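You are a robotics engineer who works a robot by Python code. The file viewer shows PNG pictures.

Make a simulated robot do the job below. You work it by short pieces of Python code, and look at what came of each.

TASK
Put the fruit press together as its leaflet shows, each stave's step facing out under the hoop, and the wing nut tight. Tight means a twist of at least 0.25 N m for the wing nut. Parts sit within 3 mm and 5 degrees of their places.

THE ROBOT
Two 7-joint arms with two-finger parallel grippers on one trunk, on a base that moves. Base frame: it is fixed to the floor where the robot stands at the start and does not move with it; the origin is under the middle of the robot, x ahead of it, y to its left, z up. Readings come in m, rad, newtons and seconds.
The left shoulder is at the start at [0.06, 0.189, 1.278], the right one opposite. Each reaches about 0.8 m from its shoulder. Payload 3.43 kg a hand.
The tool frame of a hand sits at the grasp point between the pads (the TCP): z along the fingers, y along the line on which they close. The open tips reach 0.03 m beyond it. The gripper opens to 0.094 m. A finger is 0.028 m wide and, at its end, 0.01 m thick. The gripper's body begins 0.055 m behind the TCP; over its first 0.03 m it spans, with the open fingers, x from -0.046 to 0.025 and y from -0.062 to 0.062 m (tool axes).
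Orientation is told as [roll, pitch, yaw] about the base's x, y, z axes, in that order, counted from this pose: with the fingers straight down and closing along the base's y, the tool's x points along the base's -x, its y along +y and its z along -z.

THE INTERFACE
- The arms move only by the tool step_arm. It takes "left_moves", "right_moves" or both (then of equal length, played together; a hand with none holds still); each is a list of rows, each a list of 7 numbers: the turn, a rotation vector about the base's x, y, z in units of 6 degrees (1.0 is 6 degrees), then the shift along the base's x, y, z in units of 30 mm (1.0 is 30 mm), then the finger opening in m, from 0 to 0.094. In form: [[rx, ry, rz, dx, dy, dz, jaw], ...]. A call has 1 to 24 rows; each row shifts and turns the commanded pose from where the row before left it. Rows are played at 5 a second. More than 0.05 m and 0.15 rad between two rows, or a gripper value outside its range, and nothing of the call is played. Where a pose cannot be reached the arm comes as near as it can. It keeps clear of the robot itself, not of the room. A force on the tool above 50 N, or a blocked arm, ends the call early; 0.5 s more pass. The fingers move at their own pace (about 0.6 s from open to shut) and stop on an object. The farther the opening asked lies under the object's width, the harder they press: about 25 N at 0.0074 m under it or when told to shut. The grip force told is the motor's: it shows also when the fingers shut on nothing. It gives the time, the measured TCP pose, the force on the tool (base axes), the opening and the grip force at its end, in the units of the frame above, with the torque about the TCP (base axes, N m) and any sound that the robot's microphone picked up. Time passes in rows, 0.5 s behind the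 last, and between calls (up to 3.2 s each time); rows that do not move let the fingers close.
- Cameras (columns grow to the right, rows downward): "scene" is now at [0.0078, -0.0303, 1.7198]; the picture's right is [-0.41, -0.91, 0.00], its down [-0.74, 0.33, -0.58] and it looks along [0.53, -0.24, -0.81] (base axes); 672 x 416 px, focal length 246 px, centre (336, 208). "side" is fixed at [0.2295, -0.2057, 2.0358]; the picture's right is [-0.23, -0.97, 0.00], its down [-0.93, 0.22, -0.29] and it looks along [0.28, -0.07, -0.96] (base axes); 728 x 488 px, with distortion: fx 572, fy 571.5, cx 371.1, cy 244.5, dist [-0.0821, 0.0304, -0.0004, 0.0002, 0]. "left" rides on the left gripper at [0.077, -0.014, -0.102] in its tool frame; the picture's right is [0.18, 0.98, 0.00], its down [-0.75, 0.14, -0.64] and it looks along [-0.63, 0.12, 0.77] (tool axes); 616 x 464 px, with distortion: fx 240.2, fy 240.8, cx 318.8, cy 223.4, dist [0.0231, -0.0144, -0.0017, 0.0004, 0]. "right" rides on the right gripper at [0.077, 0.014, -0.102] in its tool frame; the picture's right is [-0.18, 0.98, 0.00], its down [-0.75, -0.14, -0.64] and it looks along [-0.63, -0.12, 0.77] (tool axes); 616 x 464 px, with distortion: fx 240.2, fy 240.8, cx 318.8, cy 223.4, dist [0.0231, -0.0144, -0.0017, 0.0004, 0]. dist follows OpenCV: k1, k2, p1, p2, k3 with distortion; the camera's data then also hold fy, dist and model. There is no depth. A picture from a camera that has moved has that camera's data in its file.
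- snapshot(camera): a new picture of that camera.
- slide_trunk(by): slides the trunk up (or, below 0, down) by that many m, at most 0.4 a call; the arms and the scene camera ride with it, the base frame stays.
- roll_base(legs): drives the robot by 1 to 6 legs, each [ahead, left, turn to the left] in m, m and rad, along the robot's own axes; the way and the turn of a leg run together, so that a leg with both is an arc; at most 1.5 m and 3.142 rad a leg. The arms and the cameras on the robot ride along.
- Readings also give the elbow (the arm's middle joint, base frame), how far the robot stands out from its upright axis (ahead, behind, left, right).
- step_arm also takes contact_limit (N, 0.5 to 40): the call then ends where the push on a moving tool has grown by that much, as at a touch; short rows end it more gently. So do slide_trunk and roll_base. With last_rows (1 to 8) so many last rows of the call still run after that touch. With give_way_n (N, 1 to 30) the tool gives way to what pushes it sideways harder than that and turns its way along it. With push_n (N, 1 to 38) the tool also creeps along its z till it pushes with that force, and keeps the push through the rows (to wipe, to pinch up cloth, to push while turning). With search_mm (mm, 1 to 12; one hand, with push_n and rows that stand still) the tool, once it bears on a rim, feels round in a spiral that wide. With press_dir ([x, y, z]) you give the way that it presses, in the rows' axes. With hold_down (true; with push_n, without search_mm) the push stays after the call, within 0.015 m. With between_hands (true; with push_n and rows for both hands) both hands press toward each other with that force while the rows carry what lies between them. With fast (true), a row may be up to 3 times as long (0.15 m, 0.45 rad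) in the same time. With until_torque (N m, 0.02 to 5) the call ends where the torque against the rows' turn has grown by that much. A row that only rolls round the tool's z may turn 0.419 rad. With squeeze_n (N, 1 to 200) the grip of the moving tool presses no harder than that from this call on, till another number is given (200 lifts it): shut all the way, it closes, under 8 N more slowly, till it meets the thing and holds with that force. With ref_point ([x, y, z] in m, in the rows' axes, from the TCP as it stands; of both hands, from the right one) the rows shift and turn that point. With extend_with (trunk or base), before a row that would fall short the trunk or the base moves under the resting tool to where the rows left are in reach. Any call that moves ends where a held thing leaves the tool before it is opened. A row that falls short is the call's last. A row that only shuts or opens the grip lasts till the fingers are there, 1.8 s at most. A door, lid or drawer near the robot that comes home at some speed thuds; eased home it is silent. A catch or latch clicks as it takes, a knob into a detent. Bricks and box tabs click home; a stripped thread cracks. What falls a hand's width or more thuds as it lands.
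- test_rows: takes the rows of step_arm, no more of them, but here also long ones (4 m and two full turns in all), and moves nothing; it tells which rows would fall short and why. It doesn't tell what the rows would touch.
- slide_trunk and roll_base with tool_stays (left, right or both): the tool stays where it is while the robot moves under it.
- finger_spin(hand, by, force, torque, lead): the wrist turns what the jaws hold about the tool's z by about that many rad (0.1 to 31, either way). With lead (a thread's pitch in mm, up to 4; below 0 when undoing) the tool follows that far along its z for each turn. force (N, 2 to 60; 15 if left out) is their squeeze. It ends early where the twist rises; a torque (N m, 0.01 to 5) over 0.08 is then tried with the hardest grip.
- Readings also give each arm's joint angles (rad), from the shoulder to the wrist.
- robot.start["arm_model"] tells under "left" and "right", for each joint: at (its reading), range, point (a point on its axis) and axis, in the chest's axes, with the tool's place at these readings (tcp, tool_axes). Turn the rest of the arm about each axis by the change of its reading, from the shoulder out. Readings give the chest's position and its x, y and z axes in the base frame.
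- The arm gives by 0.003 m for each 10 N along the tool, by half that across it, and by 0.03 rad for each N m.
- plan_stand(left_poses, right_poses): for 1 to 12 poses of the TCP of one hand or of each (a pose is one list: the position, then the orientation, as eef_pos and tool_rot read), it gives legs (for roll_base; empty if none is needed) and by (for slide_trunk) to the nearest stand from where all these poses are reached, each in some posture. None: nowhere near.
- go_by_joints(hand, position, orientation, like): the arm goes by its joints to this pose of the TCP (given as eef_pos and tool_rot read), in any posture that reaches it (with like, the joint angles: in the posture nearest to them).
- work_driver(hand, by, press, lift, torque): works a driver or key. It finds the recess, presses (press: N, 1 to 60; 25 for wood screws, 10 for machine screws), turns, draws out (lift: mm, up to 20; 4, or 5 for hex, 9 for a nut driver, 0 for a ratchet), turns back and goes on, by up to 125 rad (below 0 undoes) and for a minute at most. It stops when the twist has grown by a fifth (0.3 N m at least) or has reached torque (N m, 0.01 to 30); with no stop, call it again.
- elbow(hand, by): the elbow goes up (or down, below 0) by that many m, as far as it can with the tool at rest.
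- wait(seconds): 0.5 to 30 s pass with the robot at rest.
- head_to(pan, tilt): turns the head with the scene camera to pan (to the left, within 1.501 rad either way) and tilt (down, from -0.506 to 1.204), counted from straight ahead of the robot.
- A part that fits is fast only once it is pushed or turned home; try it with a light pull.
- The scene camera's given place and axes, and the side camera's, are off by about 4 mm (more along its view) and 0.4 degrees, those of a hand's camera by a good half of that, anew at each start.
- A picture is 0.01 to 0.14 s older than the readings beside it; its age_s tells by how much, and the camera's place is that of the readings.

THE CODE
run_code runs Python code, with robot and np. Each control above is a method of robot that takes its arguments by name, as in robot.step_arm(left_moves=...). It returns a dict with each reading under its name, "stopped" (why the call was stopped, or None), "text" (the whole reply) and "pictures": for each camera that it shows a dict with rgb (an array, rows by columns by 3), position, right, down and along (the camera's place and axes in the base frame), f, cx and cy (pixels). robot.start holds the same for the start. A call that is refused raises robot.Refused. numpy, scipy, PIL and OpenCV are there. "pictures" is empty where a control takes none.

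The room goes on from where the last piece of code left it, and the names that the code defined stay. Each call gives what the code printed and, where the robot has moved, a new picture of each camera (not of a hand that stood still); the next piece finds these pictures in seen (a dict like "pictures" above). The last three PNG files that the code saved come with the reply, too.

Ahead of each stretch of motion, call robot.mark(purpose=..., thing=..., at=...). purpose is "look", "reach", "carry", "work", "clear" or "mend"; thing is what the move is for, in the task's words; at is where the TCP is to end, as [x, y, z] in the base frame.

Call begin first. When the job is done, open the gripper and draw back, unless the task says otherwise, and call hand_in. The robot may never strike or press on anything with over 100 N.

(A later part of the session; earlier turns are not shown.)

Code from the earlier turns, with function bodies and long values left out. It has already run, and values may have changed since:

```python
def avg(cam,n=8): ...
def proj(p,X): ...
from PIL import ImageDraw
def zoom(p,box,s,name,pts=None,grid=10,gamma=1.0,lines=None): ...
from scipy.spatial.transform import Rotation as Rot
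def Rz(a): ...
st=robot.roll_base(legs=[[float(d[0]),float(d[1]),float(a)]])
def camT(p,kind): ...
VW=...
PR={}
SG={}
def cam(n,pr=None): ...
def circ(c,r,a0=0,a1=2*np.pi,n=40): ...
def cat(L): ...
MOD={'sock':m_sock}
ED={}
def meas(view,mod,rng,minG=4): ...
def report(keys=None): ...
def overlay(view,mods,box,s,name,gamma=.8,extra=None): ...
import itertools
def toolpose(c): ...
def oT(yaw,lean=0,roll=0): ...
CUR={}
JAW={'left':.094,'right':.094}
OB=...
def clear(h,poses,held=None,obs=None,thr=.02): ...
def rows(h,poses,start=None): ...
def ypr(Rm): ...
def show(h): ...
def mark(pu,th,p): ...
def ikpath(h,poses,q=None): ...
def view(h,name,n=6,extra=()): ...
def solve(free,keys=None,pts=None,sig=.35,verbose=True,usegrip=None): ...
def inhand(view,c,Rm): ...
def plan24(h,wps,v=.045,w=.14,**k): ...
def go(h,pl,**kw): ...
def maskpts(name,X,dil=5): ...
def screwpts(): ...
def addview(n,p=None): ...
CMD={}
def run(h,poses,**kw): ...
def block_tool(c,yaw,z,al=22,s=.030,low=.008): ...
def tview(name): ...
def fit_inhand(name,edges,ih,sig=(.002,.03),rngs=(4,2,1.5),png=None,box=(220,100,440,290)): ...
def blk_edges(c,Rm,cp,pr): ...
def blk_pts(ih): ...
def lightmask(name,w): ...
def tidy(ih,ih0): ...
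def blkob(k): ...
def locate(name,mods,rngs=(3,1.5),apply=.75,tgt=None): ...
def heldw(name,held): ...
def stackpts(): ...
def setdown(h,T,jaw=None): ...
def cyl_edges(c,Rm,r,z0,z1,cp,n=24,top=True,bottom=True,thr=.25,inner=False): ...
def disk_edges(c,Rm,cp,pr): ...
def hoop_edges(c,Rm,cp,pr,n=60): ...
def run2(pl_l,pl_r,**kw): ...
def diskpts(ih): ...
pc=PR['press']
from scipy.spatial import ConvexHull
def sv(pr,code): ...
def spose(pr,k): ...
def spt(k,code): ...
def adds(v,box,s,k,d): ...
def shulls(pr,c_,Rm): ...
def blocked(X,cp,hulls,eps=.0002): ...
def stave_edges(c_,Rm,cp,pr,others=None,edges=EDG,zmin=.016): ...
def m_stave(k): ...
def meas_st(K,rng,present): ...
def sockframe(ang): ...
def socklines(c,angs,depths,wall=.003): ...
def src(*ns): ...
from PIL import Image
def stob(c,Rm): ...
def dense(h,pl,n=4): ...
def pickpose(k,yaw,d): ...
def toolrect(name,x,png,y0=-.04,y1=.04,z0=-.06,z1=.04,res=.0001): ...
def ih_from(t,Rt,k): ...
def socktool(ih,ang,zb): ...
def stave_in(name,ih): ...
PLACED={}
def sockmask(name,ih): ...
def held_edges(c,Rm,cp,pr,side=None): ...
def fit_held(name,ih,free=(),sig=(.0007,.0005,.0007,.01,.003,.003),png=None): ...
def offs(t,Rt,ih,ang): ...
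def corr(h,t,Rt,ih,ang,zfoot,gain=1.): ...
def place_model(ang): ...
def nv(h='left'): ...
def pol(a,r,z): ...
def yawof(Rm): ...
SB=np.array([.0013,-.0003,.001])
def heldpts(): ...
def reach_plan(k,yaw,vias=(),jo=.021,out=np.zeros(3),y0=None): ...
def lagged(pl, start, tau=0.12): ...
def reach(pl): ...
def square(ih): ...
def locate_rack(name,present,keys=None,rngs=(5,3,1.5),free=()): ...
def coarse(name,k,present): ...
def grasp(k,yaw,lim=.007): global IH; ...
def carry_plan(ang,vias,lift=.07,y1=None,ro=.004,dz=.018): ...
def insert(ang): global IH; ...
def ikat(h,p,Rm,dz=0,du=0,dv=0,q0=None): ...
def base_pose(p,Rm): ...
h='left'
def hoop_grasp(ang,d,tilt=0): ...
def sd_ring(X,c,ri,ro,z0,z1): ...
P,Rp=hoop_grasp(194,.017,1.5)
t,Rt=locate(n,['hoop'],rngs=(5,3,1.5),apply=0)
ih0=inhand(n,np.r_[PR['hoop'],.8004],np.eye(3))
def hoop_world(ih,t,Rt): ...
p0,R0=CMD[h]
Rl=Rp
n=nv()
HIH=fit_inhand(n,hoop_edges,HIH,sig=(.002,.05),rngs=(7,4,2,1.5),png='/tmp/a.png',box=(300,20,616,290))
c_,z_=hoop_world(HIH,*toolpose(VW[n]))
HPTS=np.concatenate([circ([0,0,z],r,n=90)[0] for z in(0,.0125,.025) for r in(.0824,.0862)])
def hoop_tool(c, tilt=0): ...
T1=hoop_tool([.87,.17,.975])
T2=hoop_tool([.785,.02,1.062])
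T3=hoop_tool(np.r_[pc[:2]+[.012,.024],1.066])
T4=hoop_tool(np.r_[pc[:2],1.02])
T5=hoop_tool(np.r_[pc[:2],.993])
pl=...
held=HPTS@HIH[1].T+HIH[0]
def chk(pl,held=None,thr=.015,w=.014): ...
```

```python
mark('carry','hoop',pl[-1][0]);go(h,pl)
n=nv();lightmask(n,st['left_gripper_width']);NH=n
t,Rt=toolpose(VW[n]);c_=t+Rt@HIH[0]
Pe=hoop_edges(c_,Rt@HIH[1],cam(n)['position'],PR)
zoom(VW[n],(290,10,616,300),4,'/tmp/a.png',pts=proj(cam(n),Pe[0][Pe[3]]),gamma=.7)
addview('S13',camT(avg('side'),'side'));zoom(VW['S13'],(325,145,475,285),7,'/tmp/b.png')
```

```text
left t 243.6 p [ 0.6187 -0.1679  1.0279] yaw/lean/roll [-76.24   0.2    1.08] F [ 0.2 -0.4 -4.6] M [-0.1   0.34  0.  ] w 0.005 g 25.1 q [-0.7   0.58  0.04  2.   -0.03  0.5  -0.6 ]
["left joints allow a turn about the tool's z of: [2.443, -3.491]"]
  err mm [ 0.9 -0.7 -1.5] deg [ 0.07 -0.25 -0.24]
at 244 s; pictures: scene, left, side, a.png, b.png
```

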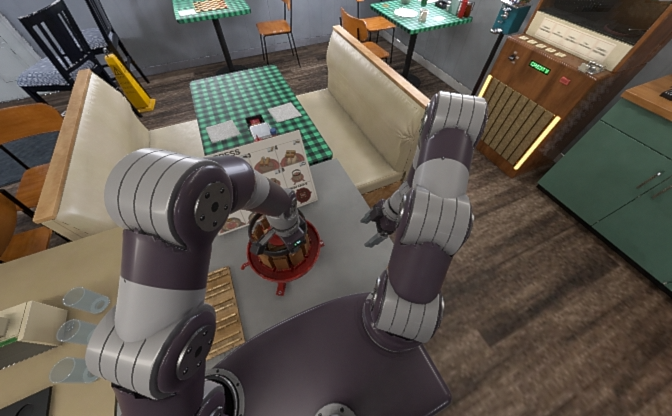

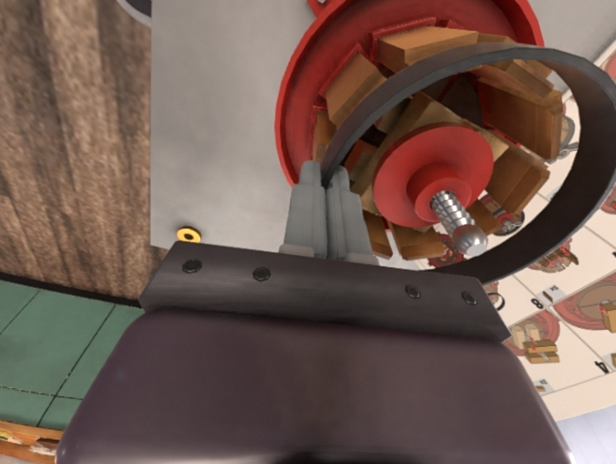

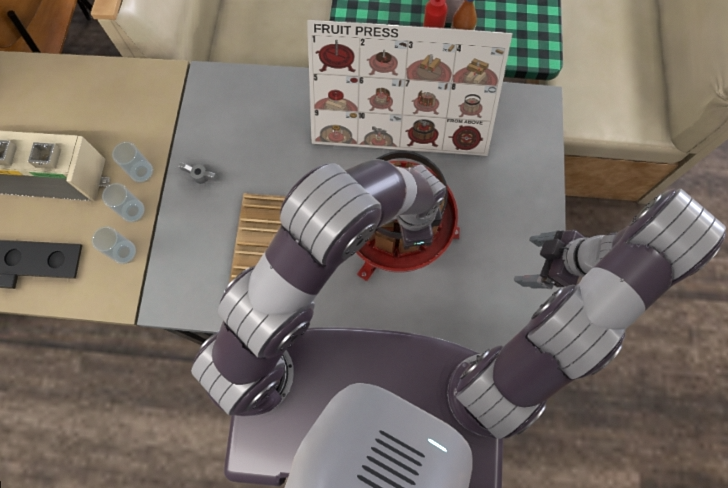

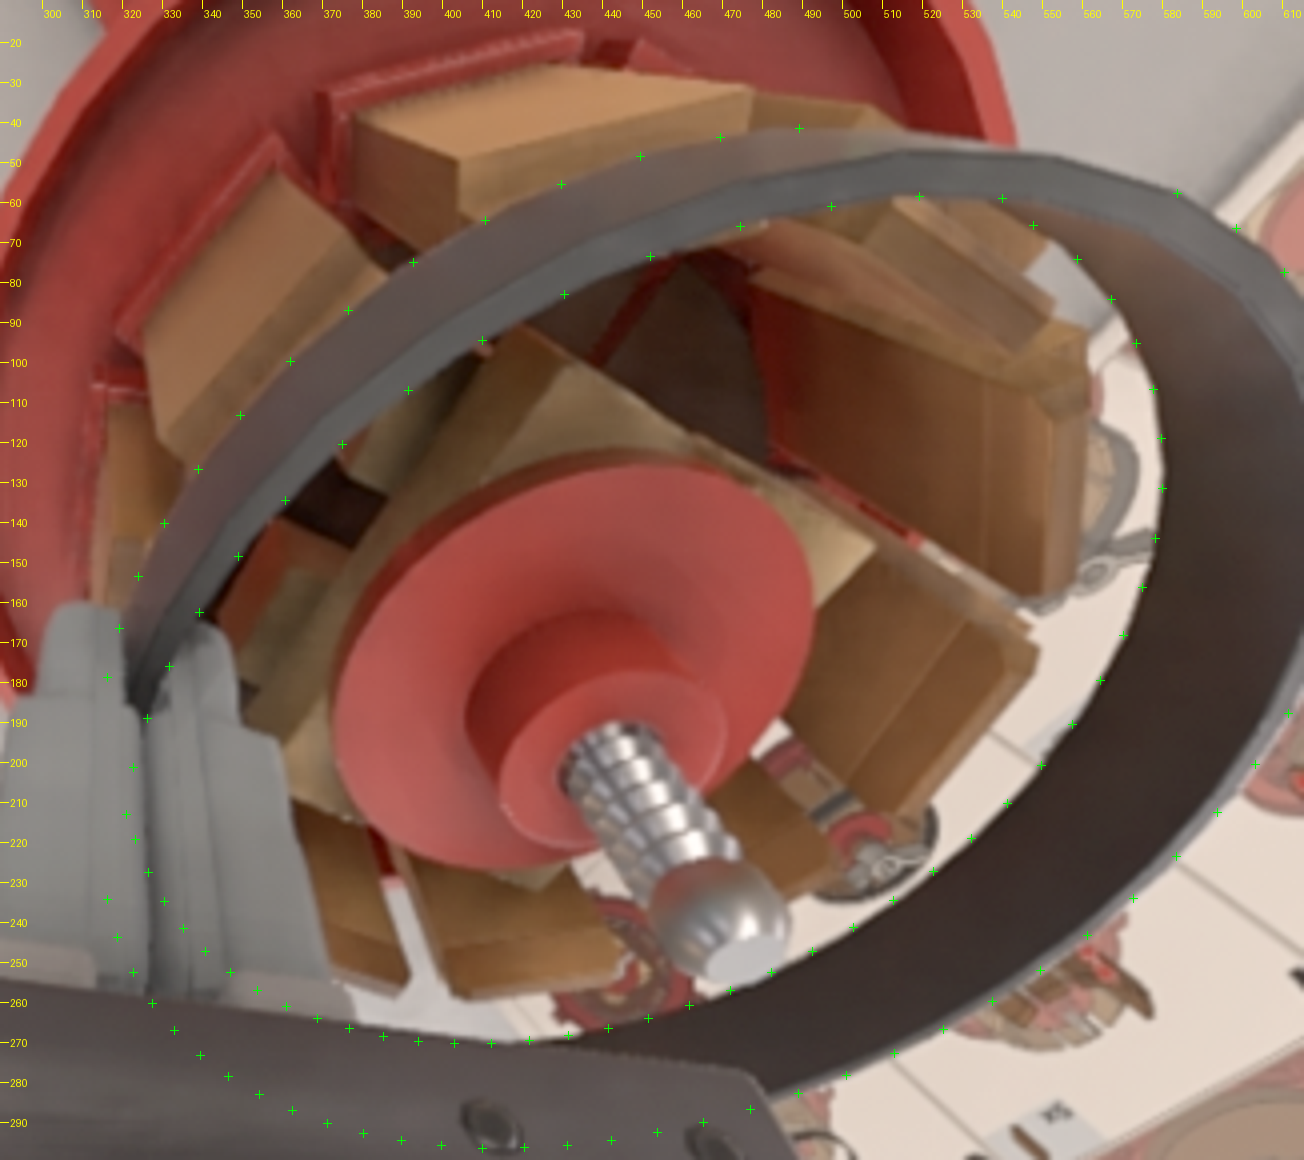

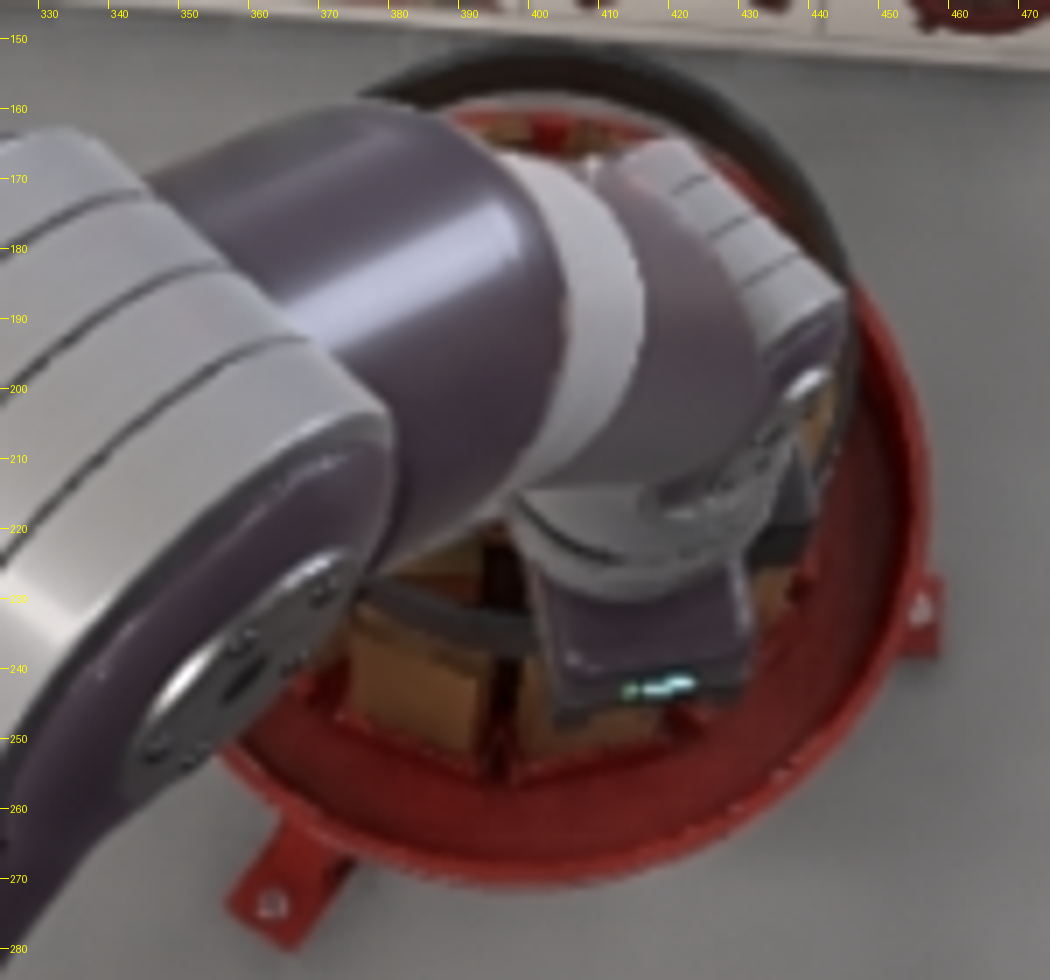

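```python
def obst_hulls():
    H=[]
    for k in('b1','b2','b3','b4'):
        X=np.array(list(itertools.product(*[(-a/2,a/2) for a in PR['bdim']])))@Rz(PR[k][2]).T+np.r_[PR[k][:2],PR[k][3]+.0134];H.append(ConvexHull(X).equations)
    for r,z0,z1 in((.043,.9702,.977),(.0185,.97,.999),(.009,.97,1.04),(.069,.89,.915)):
        H.append(ConvexHull(np.concatenate([circ(np.r_[pc[:2],z],r,n=16)[0] for z in(z0,z1)])).equations)
    return H
OH=obst_hulls();RING={}
def m_ring(pr,cp):
    key=tuple(np.round(cp,2))
    if key not in RING:
        L=[];HS={a:shulls(PR,*PLACED[a]) for a in PLACED}
        for a,(c,Rm) in PLACED.items():L.append(stave_edges(c,Rm,cp,PR,OH+[x for b in HS if b!=a for x in HS[b]],zmin=.03))
        RING[key]=cat(L)
    return RING[key]
MOD['ring']=m_ring
PR['dskp']=np.r_[pc[:2],.9702];MOD['dskp']=lambda pr,cp:disk_edges(pr['dskp'],np.eye(3),cp,pr)
def hoopmask(n,c,Rm):
    for a in np.radians(np.arange(0,360,10)):
        X=np.array([[r*np.cos(b),r*np.sin(b),z] for r in(.082,.0866) for b in(a,a+np.radians(10)) for z in(0,.025)])@Rm.T+c;maskpts(n,X,4)
n=NH;lightmask(n,.005)
HIH=fit_inhand(n,hoop_edges,HIH,sig=(.001,.01),rngs=(2,1.5))
t,Rt=toolpose(VW[n]);hoopmask(n,t+Rt@HIH[0],Rt@HIH[1])
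t,Rt=locate(n,['ring'],rngs=(4,2.5,1.5),apply=0)
c_,z_=hoop_world(HIH,t,Rt);print('hoop off mm',((c_[:2]-pc[:2])*1e3).round(2),'z',c_[2].round(4),'tilt',np.degrees(z_[:2]).round(2))
meas(n,'ring',1.5);ii=ED[n,'ring'][0];del ED[n,'ring']
zoom(VW[n],(290,10,616,300),4,'/tmp/a.png',pts=proj(cam(n),m_ring(PR,cam(n)['position'])[0][ii]),gamma=.7)
PR['v_'+n][:]=0;t2,Rt2=locate(n,['ring','dskp'],rngs=(4,2.5,1.5),apply=0)
c2,z2=hoop_world(HIH,t2,Rt2);print('hoop off mm',((c2[:2]-pc[:2])*1e3).round(2),'z',c2[2].round(4),'tilt',np.degrees(z2[:2]).round(2))
```

```text
ih [-0.0001  0.0003  0.0001  0.0017 -0.004  -0.0001] +- [0.0001 0.0002 0.0004 0.0032 0.0021 0.01  ]
T ih 52 0.23 | 
located [ 0.618  -0.1681  1.0275] [-76.38   0.22   1.09] vs read [-0.7 -0.2 -0.4] Lx57 ring 185 0.42 | 
hoop off mm [ 1.54 -1.17] z 0.9915 tilt [-0.24  0.19]
located [ 0.6179 -0.1681  1.0268] [-76.4    0.19   1.19] vs read [-0.8 -0.2 -1.1] Lx57 ring 180 0.44 | Lx57 dskp 68 0.71 | 
hoop off mm [ 1.44 -1.16] z 0.991 tilt [-0.33  0.14]
at 244 s; pictures: a.png
```

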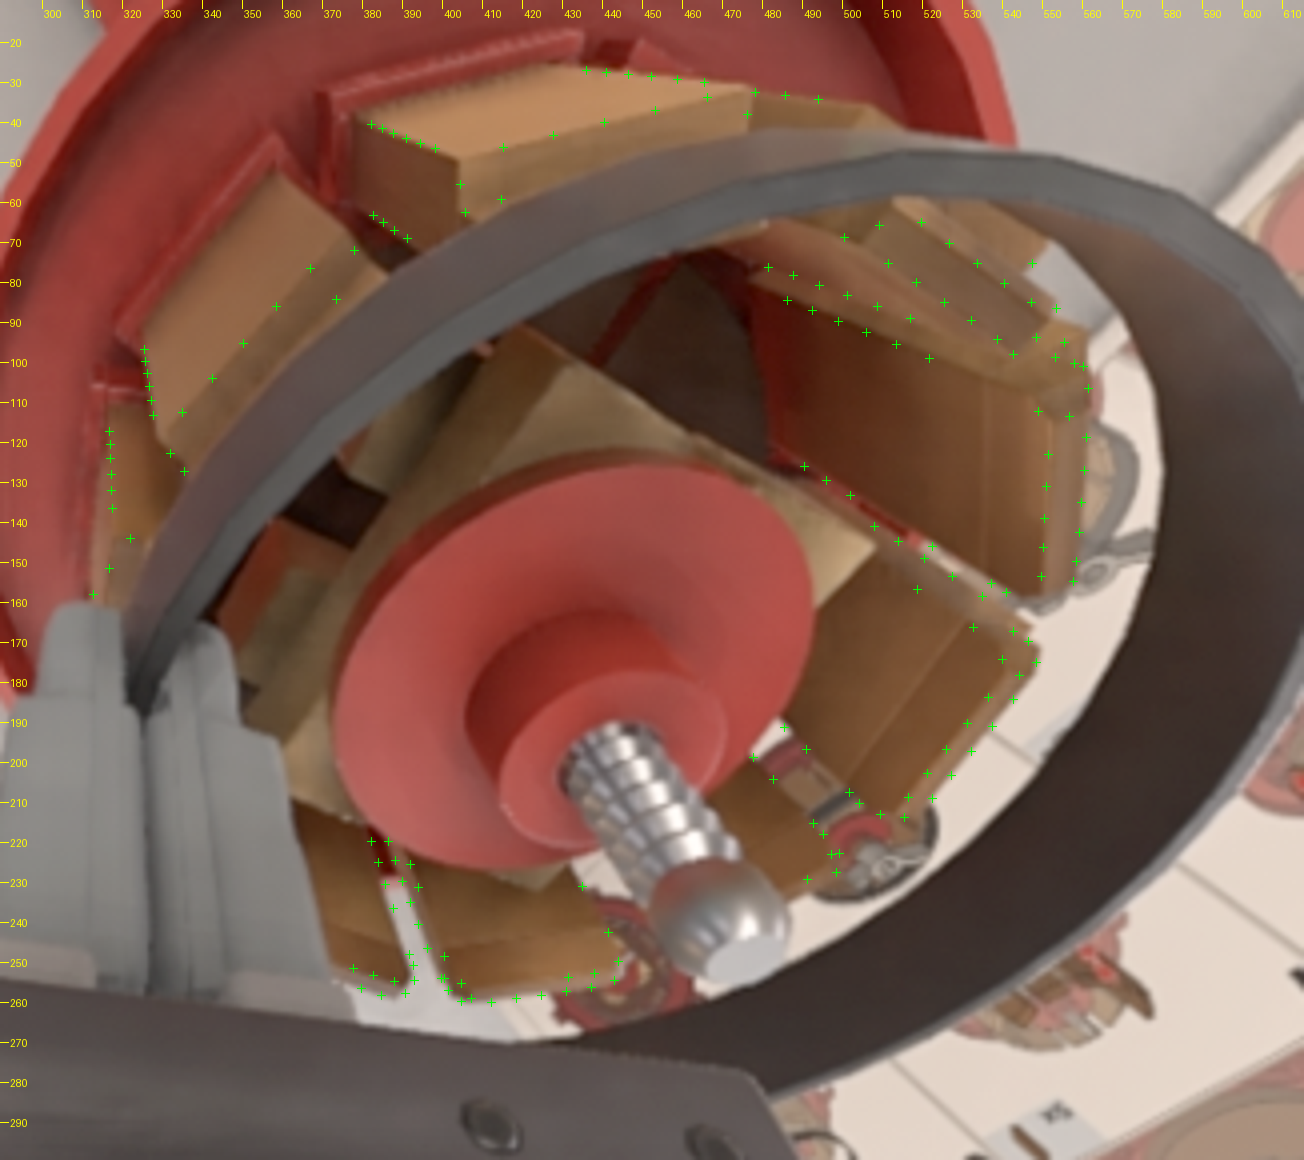

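```python
t=(t+t2)/2;c_,z_=hoop_world(HIH,t,Rt)
a=np.radians(194);er=np.array([np.cos(a),np.sin(a),0]);et=np.array([-er[1],er[0],0])
def hoop_cmd(znear,tilt):
    zt_=Rot.from_rotvec(-np.radians(tilt)*et).apply([0,0,1]);D=Rot.align_vectors([zt_],[z_])[0].as_matrix()
    cz=znear-.0835*np.sin(np.radians(tilt));c=np.r_[pc[:2],cz]-np.r_[zt_[:2]*.004,0]
    return CMD[h][0]+(c+D@(t-c_)-t),D@CMD[h][1],0
print(Rot.from_rotvec(-np.radians(2)*et).apply([0,0,1]))
pl=[hoop_cmd(z,tl) for z,tl in((.9905,0),(.989,.3),(.9865,.7),(.984,1.2),(.982,1.7),(.9802,2.1))]
for x in pl: print(x[0].round(4),ypr(x[1]))
mark('carry','hoop',pl[-1][0])
r=run(h,pl,contact_limit=5)
n=nv();lightmask(n,.005);NH=n
HIH2=fit_inhand(n,hoop_edges,HIH,sig=(.001,.02),rngs=(3,2,1.5))
t,Rt=toolpose(VW[n]);hoopmask(n,t+Rt@HIH2[0],Rt@HIH2[1])
t,Rt=locate(n,['ring'],rngs=(3,2,1.5),apply=0)
c_,z_=hoop_world(HIH2,t,Rt);print('hoop off mm',((c_[:2]-pc[:2])*1e3).round(2),'z',c_[2].round(4),'tilt',np.degrees(z_[:2]).round(2))
zoom(VW[n],(290,10,616,300),4,'/tmp/a.png',gamma=.7)
```

```text
[0.0339 0.0084 0.9994]
[ 0.6169 -0.1664  1.0284] [-76.1   -0.04   0.74]
[ 0.6171 -0.1664  1.0269] [-76.1   -0.04   0.44]
[ 0.6173 -0.1663  1.0244] [-76.1   -0.04   0.04]
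[ 0.6176 -0.1662  1.0219] [-76.1   -0.04  -0.46]
[ 0.6178 -0.1662  1.0199] [-76.1   -0.03  -0.96]
[ 0.6181 -0.1661  1.0181] [-76.1   -0.03  -1.36]
left t 245.3 p [ 0.6188 -0.1671  1.0195] yaw/lean/roll [-76.24   0.25  -1.27] F [-0.7  0.9 -4.6] M [-0.09  0.33 -0.01] w 0.005 g 25.9 q [-0.68  0.6   0.05  1.98  0.04  0.51 -0.68]
["left joints allow a turn about the tool's z of: [2.269, -3.665]"]
  err mm [ 0.7 -1.   1.4] deg [-0.25 -0.16 -0.13]
ih [ 0.     -0.0001 -0.0002 -0.0023  0.0033  0.    ] +- [0.0001 0.0002 0.0003 0.003  0.0029 0.02  ]
T ih 43 0.29 | 
located [ 0.6172 -0.1663  1.0188] [-76.4    0.27  -1.27] vs read [-1.5  0.7 -0.7] Lx58 ring 123 0.44 | 
hoop off mm [-0.84  0.16] z 0.9796 tilt [1.96 0.59]
at 245 s; pictures: scene, left, side, a.png
```

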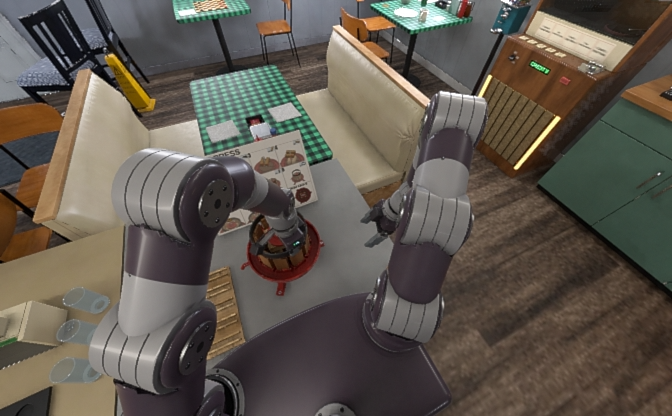

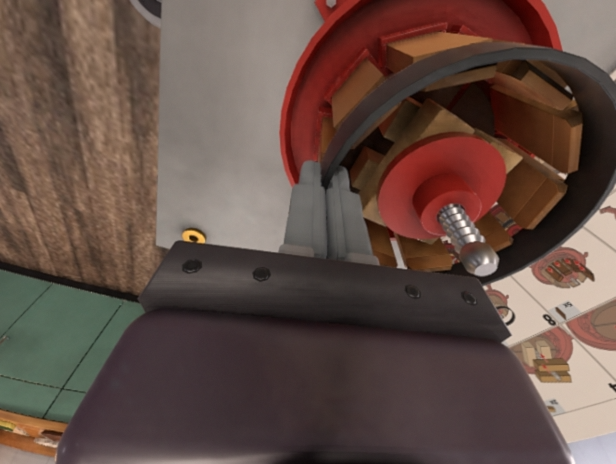

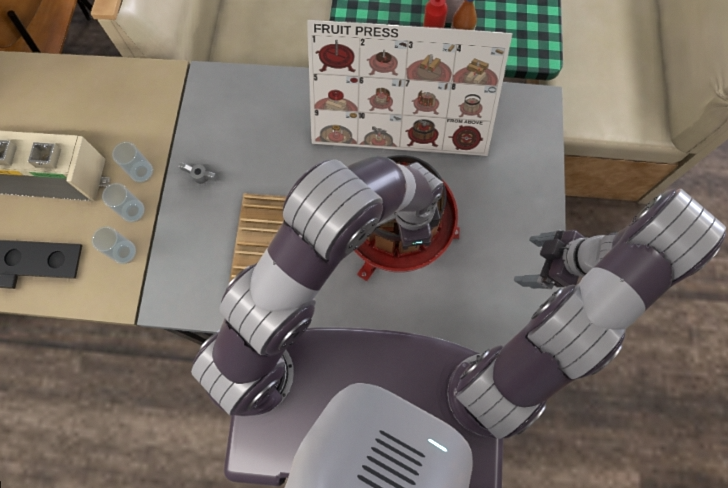

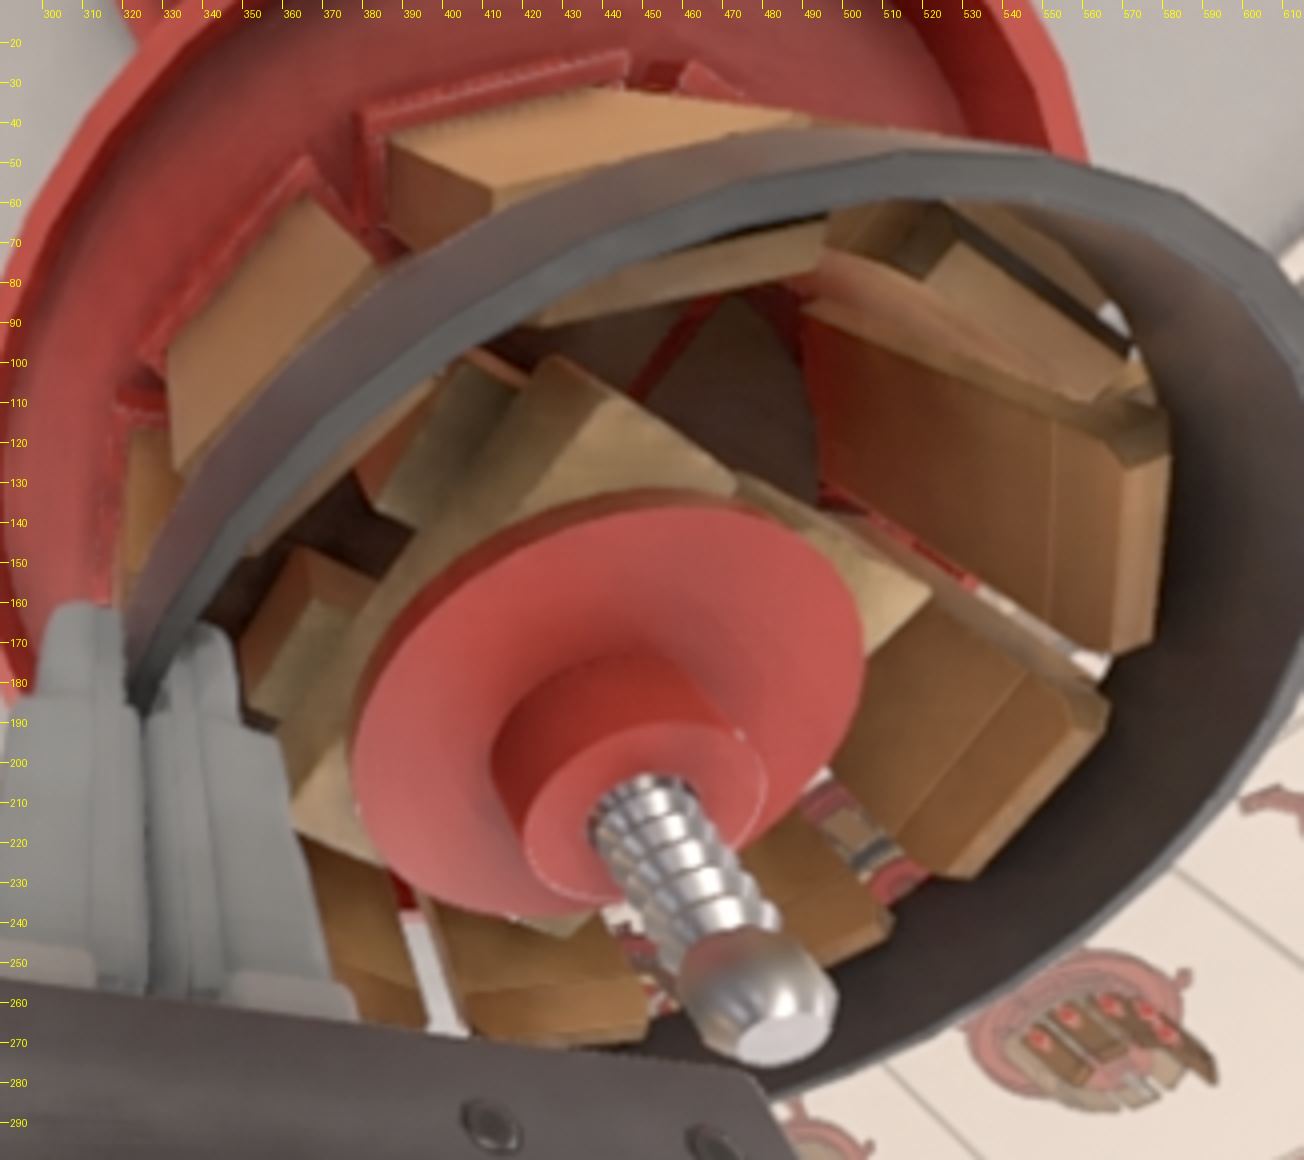

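```python
p,Rc=CMD[h];p=p+[.0005,0,0]
mark('carry','hoop',p-[0,0,.004])
r=run(h,[(p-[0,0,z],Rc,0) for z in(.0015,.003,.004,.005)],contact_limit=3)
if CMD[h] is None:CMD[h]=(np.r_[p[:2],CUR[h][0][2]],Rc)
p,Rc=CMD[h]
mark('clear','hoop',p)
r=run(h,[(p,Rc,.013)]);print([l for l in r['text'].split('\n') if 'sound' in l or 'heard' in l])
n=nv();lightmask(n,.013);NH=n
PR['hp']=np.r_[pc[:2],.9706,0,0];SG['hp']=(PR['hp'].copy(),np.array([.002,.002,.005,.04,.04]))
hpR=lambda pr:Rot.from_rotvec([pr['hp'][3],pr['hp'][4],0]).as_matrix()
MOD['hp']=lambda pr,cp:hoop_edges(pr['hp'][:3],hpR(pr),cp,pr)
overlay(n,['hp'],(290,10,616,300),4,'/tmp/a.png',gamma=.7)
```

```text
left t 246.3 p [ 0.619  -0.166   1.0148] yaw/lean/roll [-76.26   0.14  -1.15] F [ 0.5 -0.  -1.8] M [-0.02  0.33 -0.03] w 0.005 g 24.8 q [-0.68  0.61  0.05  1.98  0.04  0.5  -0.68]
["left joints allow a turn about the tool's z of: [2.269, -3.665]"]
  err mm [0.2 0.5 1.2] deg [-0.02 -0.19 -0.1 ]
left t 246.9 p [ 0.6201 -0.1655  1.0155] yaw/lean/roll [-76.24   0.1   -1.2 ] F [-0.8 -0.1  1.7] M [0.04 0.   0.  ] w 0.0128 g 0.1 q [-0.68  0.61  0.05  1.98  0.04  0.51 -0.68]
['left_mean force: [-0.21, -0.12, 0.93]', 'right_mean force: [0.36, -0.21, -0.09]', "left joints allow a turn about the tool's z of: [2.269, -3.665]"]
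  err mm [1.2 0.8 1.4] deg [ 0.02 -0.05 -0.04]
[]
at 247 s; pictures: scene, left, side, a.png
```

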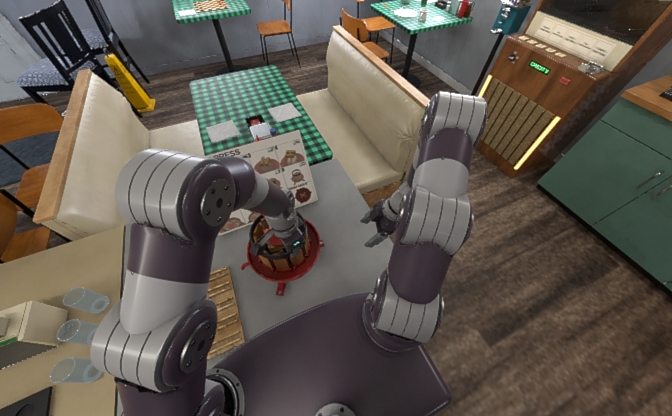

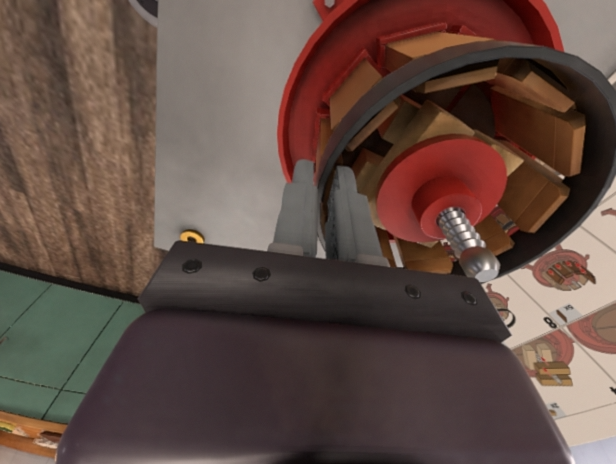

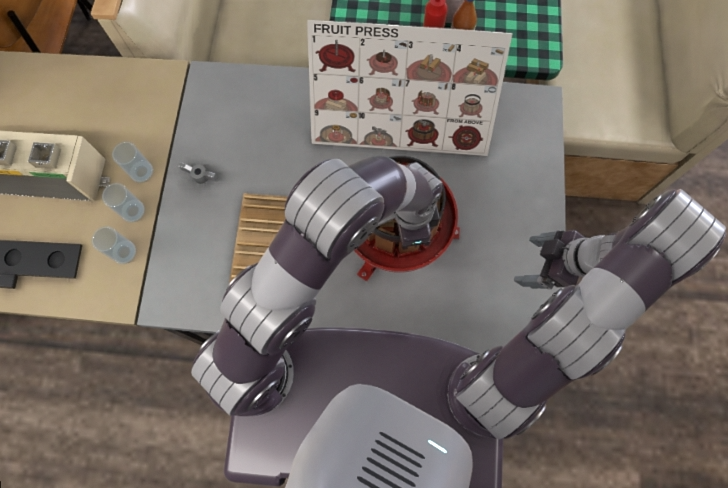

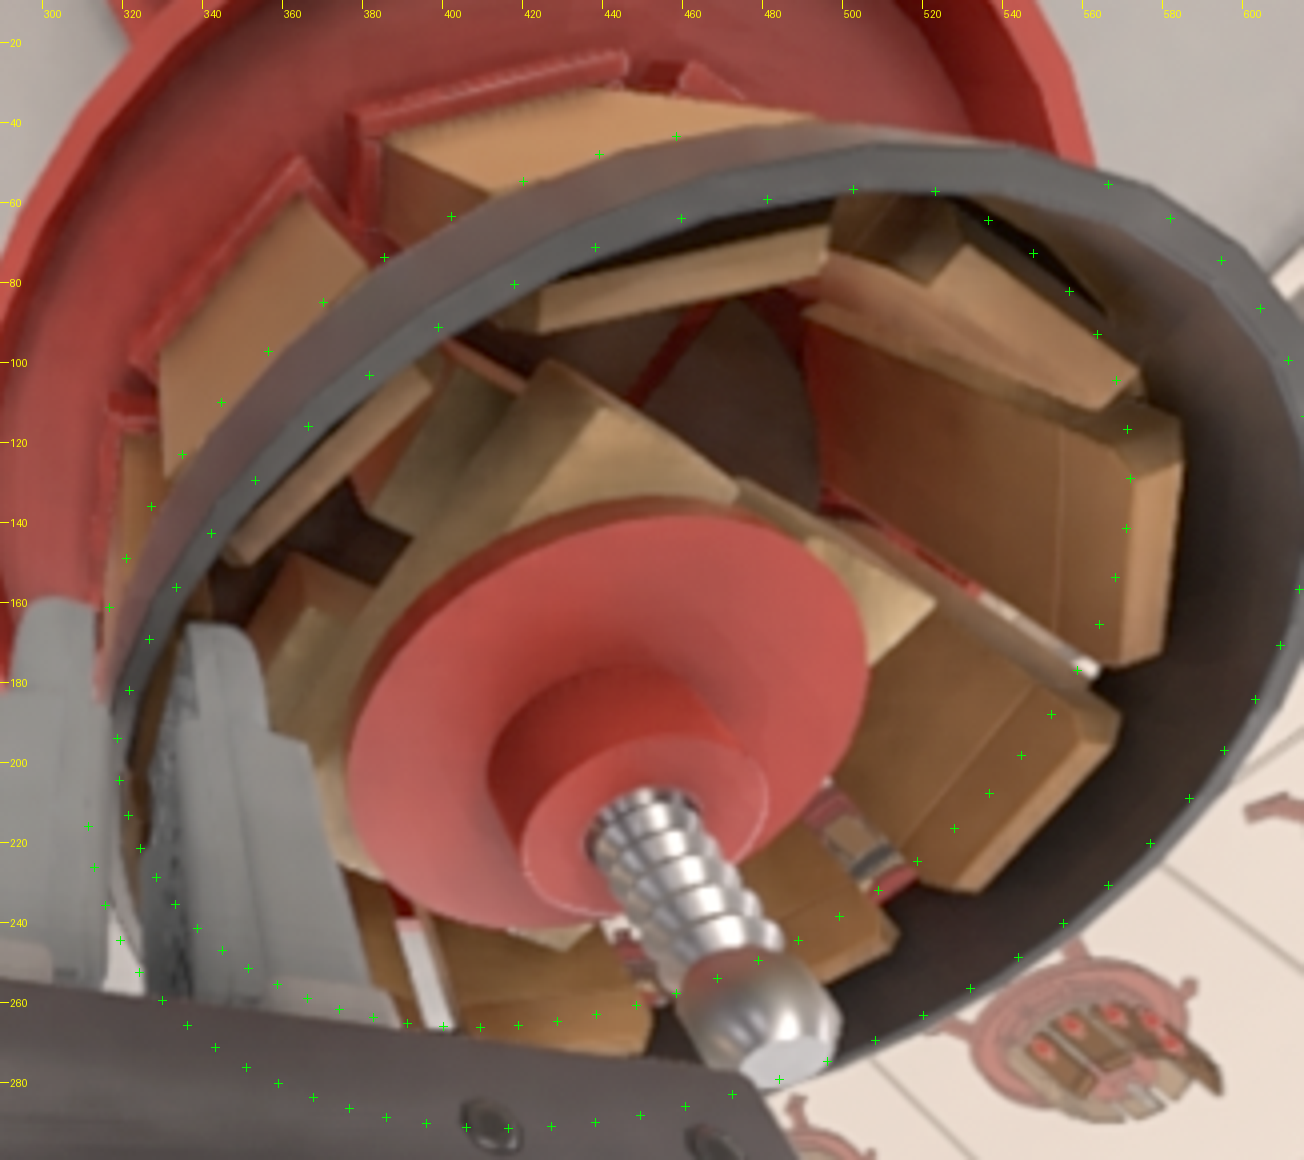

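```python
def hoop_edges2(c,Rm,cp,pr,n=60):
    ri,ro,hh=pr['hoopdim'];P_,T_=circ([0,0,0],1,n=n);nr=P_@Rm.T;T_=T_@Rm.T;vv=cp-(c+ri*nr);vv/=np.linalg.norm(vv,axis=1,keepdims=True);fa=np.sum(nr*vv,1);up=hh*Rm[:,2]
    return cat([(c+ro*nr+up,T_,0*nr,fa<-.02),(c+ri*nr+up,T_,0*nr,fa>.02),(c+ro*nr,T_,0*nr,fa>.1)])
MOD['hp']=lambda pr,cp:hoop_edges2(pr['hp'][:3],hpR(pr),cp,pr)
def check_hoop(n,w):
    lightmask(n,w);m0=VW[n]['mask'].copy();hoopmask(n,PR['hp'][:3],hpR(PR))
    t,Rt=locate(n,['ring'],rngs=(3,2,1.5),apply=0);VW[n]['mask']=m0;maskpts(n,screwpts()[40:],3)
    for rng in(4,2,1.5):meas(n,'hp',rng,3);solve(['hp'],[(n,'hp')],[],verbose=rng==1.5)
    report([(n,'hp')]);del ED[n,'hp'];print('off mm',((PR['hp'][:2]-pc[:2])*1e3).round(1),'tilt deg',np.degrees(PR['hp'][3:]).round(2))
check_hoop(NH,.013)
overlay(NH,['hp'],(290,10,616,300),4,'/tmp/a.png',gamma=.7)
view('right','Rx2');zoom(VW['Rx2'],(260,190,420,280),7,'/tmp/b.png',gamma=.7)
```

```text
located [ 0.6185 -0.166   1.0153] [-76.32   0.14  -1.23] vs read [-1.6 -0.4 -0.2] Lx59 ring 109 0.44 | 
hp [ 0.6986 -0.1462  0.9726  0.0083  0.006 ] +- [0.0002 0.0001 0.0003 0.0038 0.0022]
Lx59 hp 44 0.29 | 
off mm [-0.1  0.9] tilt deg [0.47 0.34]
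at 247 s; pictures: a.png, b.png
```

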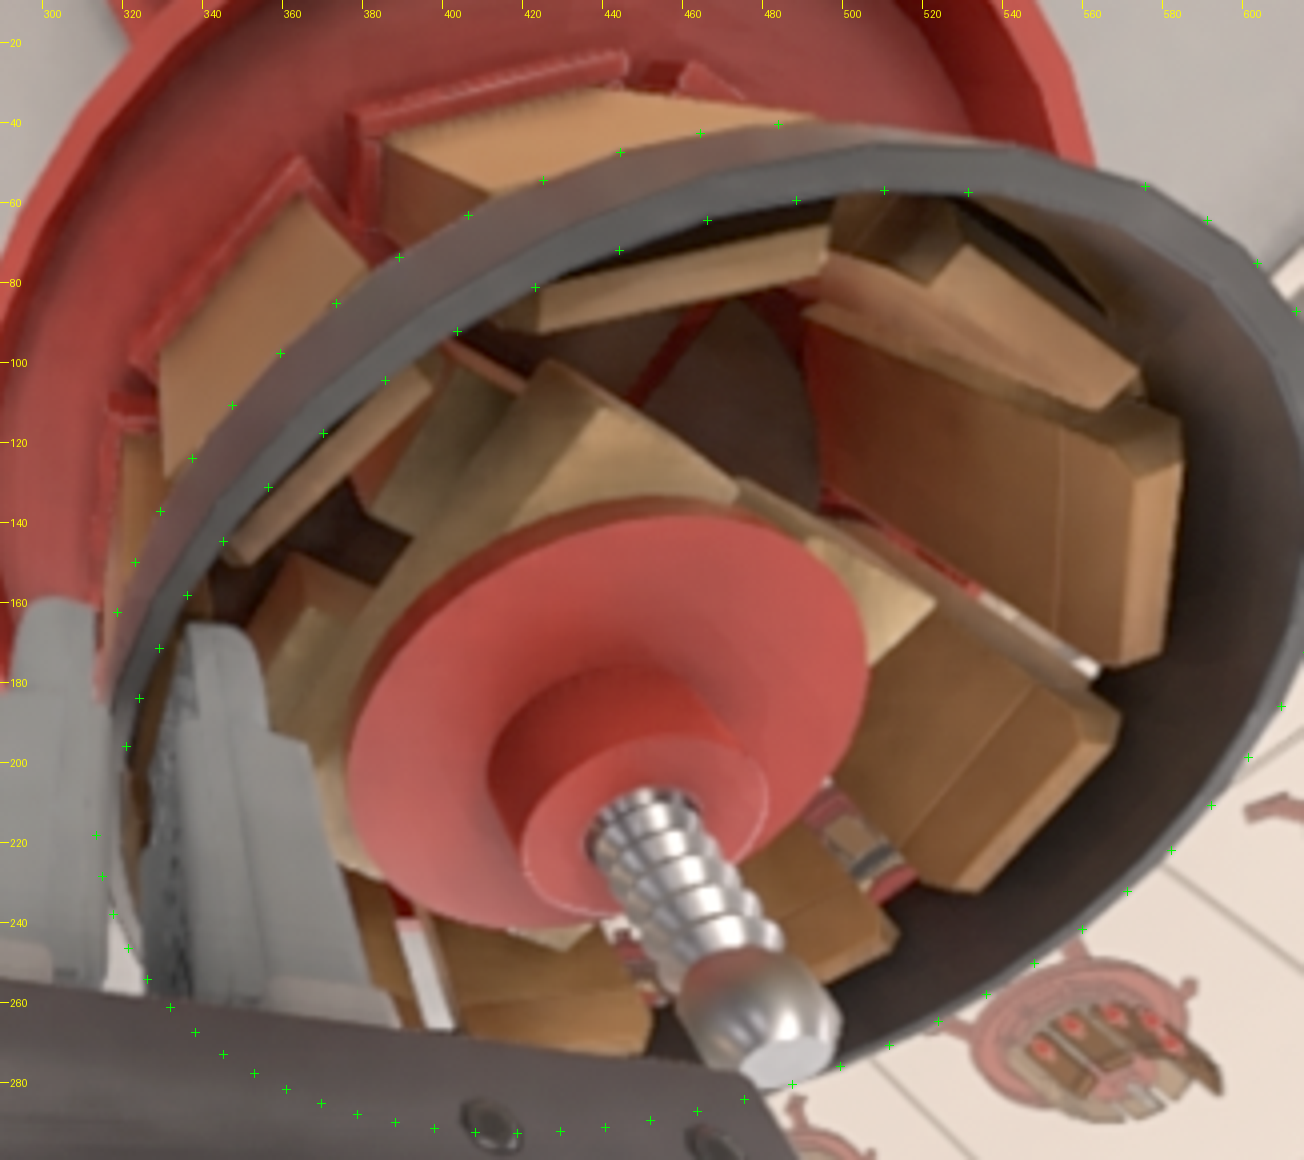

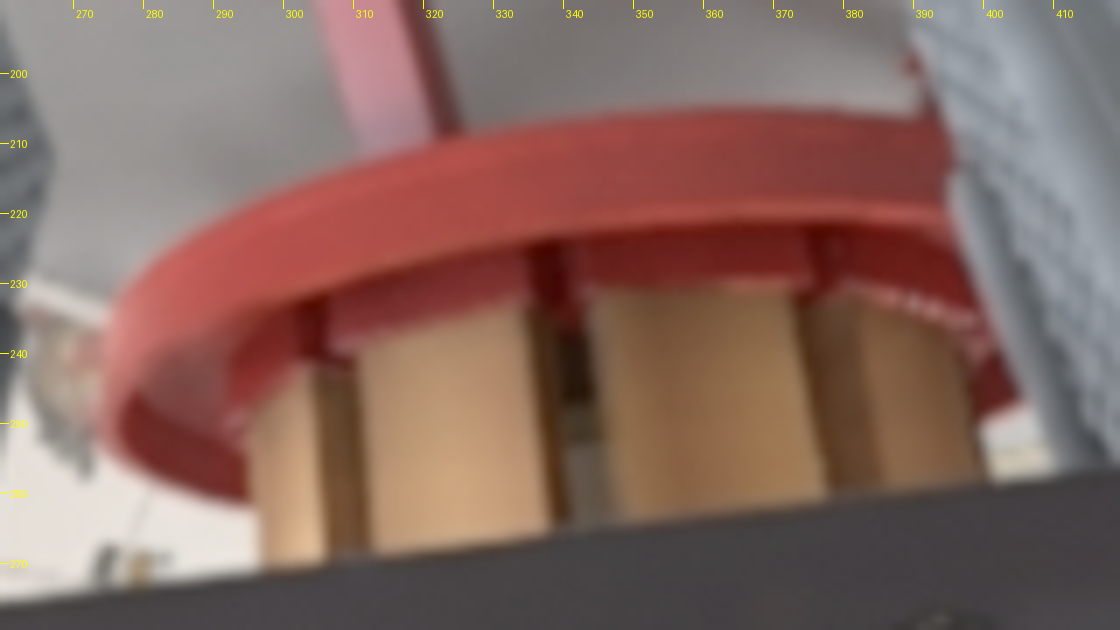

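```python
def where(X,kinds=('left','right','side')):
    out=[]
    for k,v in VW.items():
        if k=='T' or v['kind'] not in kinds or 'v_'+k not in PR:continue
        c=cam(k);d=(np.array(X)-c['position']);z=d@c['along']
        if z<.03 or np.linalg.norm(d)/z>1.9:continue
        uv=proj(c,X)[0];H_,W_=c['rgb'].shape[:2]
        if 5<uv[0]<W_-5 and 5<uv[1]<H_-5:
            hid=v['kind']!='side' and uv[1]>245+(uv[0]-175)*(.12 if v['kind']=='left' else -.12)+(0 if v['kind']=='left' else 35) and 140<uv[0]<520
            if not hid and not(v['kind']!='side' and uv[1]>330):out.append((round(z/c['f']*1e3,2),k,uv.round(0)))
    return sorted(out,key=lambda x:x[0])
WN=where([.793,.327,.83]);print(WN[:14]);WW=where([.497,-.471,.804]);print(WW[:14])
def sheet(items,X,rad,png,n=4,S=340):
    im=Image.new('RGB',(S*n,S*((len(items)+n-1)//n)))
    for i,k in enumerate(items):
        c=cam(k);uv=proj(c,X)[0];z=(np.array(X)-c['position'])@c['along'];r_=rad*c['f']/z*1.15
        a=Image.fromarray((255*(c['rgb']/255.)**.75).astype(np.uint8)).transform((S,S),Image.EXTENT,(uv[0]-r_,uv[1]-r_,uv[0]+r_,uv[1]+r_),Image.BICUBIC)
        ImageDraw.Draw(a).text((3,3),k,fill=(255,255,0));im.paste(a,(S*(i%n),S*(i//n)))
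    im.save(png)
sheet([x[1] for x in WN[:11]]+['S12'],[.793,.327,.825],.055,'/tmp/a.png')
sheet([x[1] for x in WW[:8]],[.497,-.471,.804],.035,'/tmp/b.png')
```

```text
[(np.float64(1.29), 'Lx23', array([ 72., 273.])), (np.float64(1.29), 'Lx24', array([ 71., 275.])), (np.float64(1.33), 'Lx19', array([120., 280.])), (np.float64(1.33), 'Lx20', array([120., 282.])), (np.float64(1.5), 'Lx34', array([569., 232.])), (np.float64(1.58), 'Lx33', array([558., 221.])), (np.float64(1.61), 'L6', array([599., 235.])), (np.float64(1.84), 'L5', array([567., 206.])), (np.float64(1.88), 'L4', array([561., 202.])), (np.float64(2.3), 'S', array([196., 171.])), (np.float64(2.3), 'S2', array([196., 171.])), (np.float64(2.3), 'S1', array([195., 171.])), (np.float64(2.3), 'S3', array([196., 171.])), (np.float64(2.3), 'S4', array([195., 171.]))]
[(np.float64(0.55), 'R4', array([580., 140.])), (np.float64(0.57), 'R5', array([573., 153.])), (np.float64(0.61), 'R3', array([549., 145.])), (np.float64(0.8), 'R2', array([499., 119.])), (np.float64(0.86), 'R16', array([ 6., 96.])), (np.float64(0.88), 'R20', array([418., 212.])), (np.float64(0.9), 'R10', array([ 54., 289.])), (np.float64(0.91), 'R9', array([ 55., 286.])), (np.float64(0.92), 'R15', array([26., 89.])), (np.float64(1.07), 'Lx38', array([38., 82.])), (np.float64(1.15), 'Lx37', array([58., 76.])), (np.float64(1.63), 'R1', array([298.,  67.])), (np.float64(1.69), 'Lx42', array([170., 240.])), (np.float64(1.77), 'Lx41', array([174., 230.]))]
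at 247 s; pictures: a.png, b.png
```

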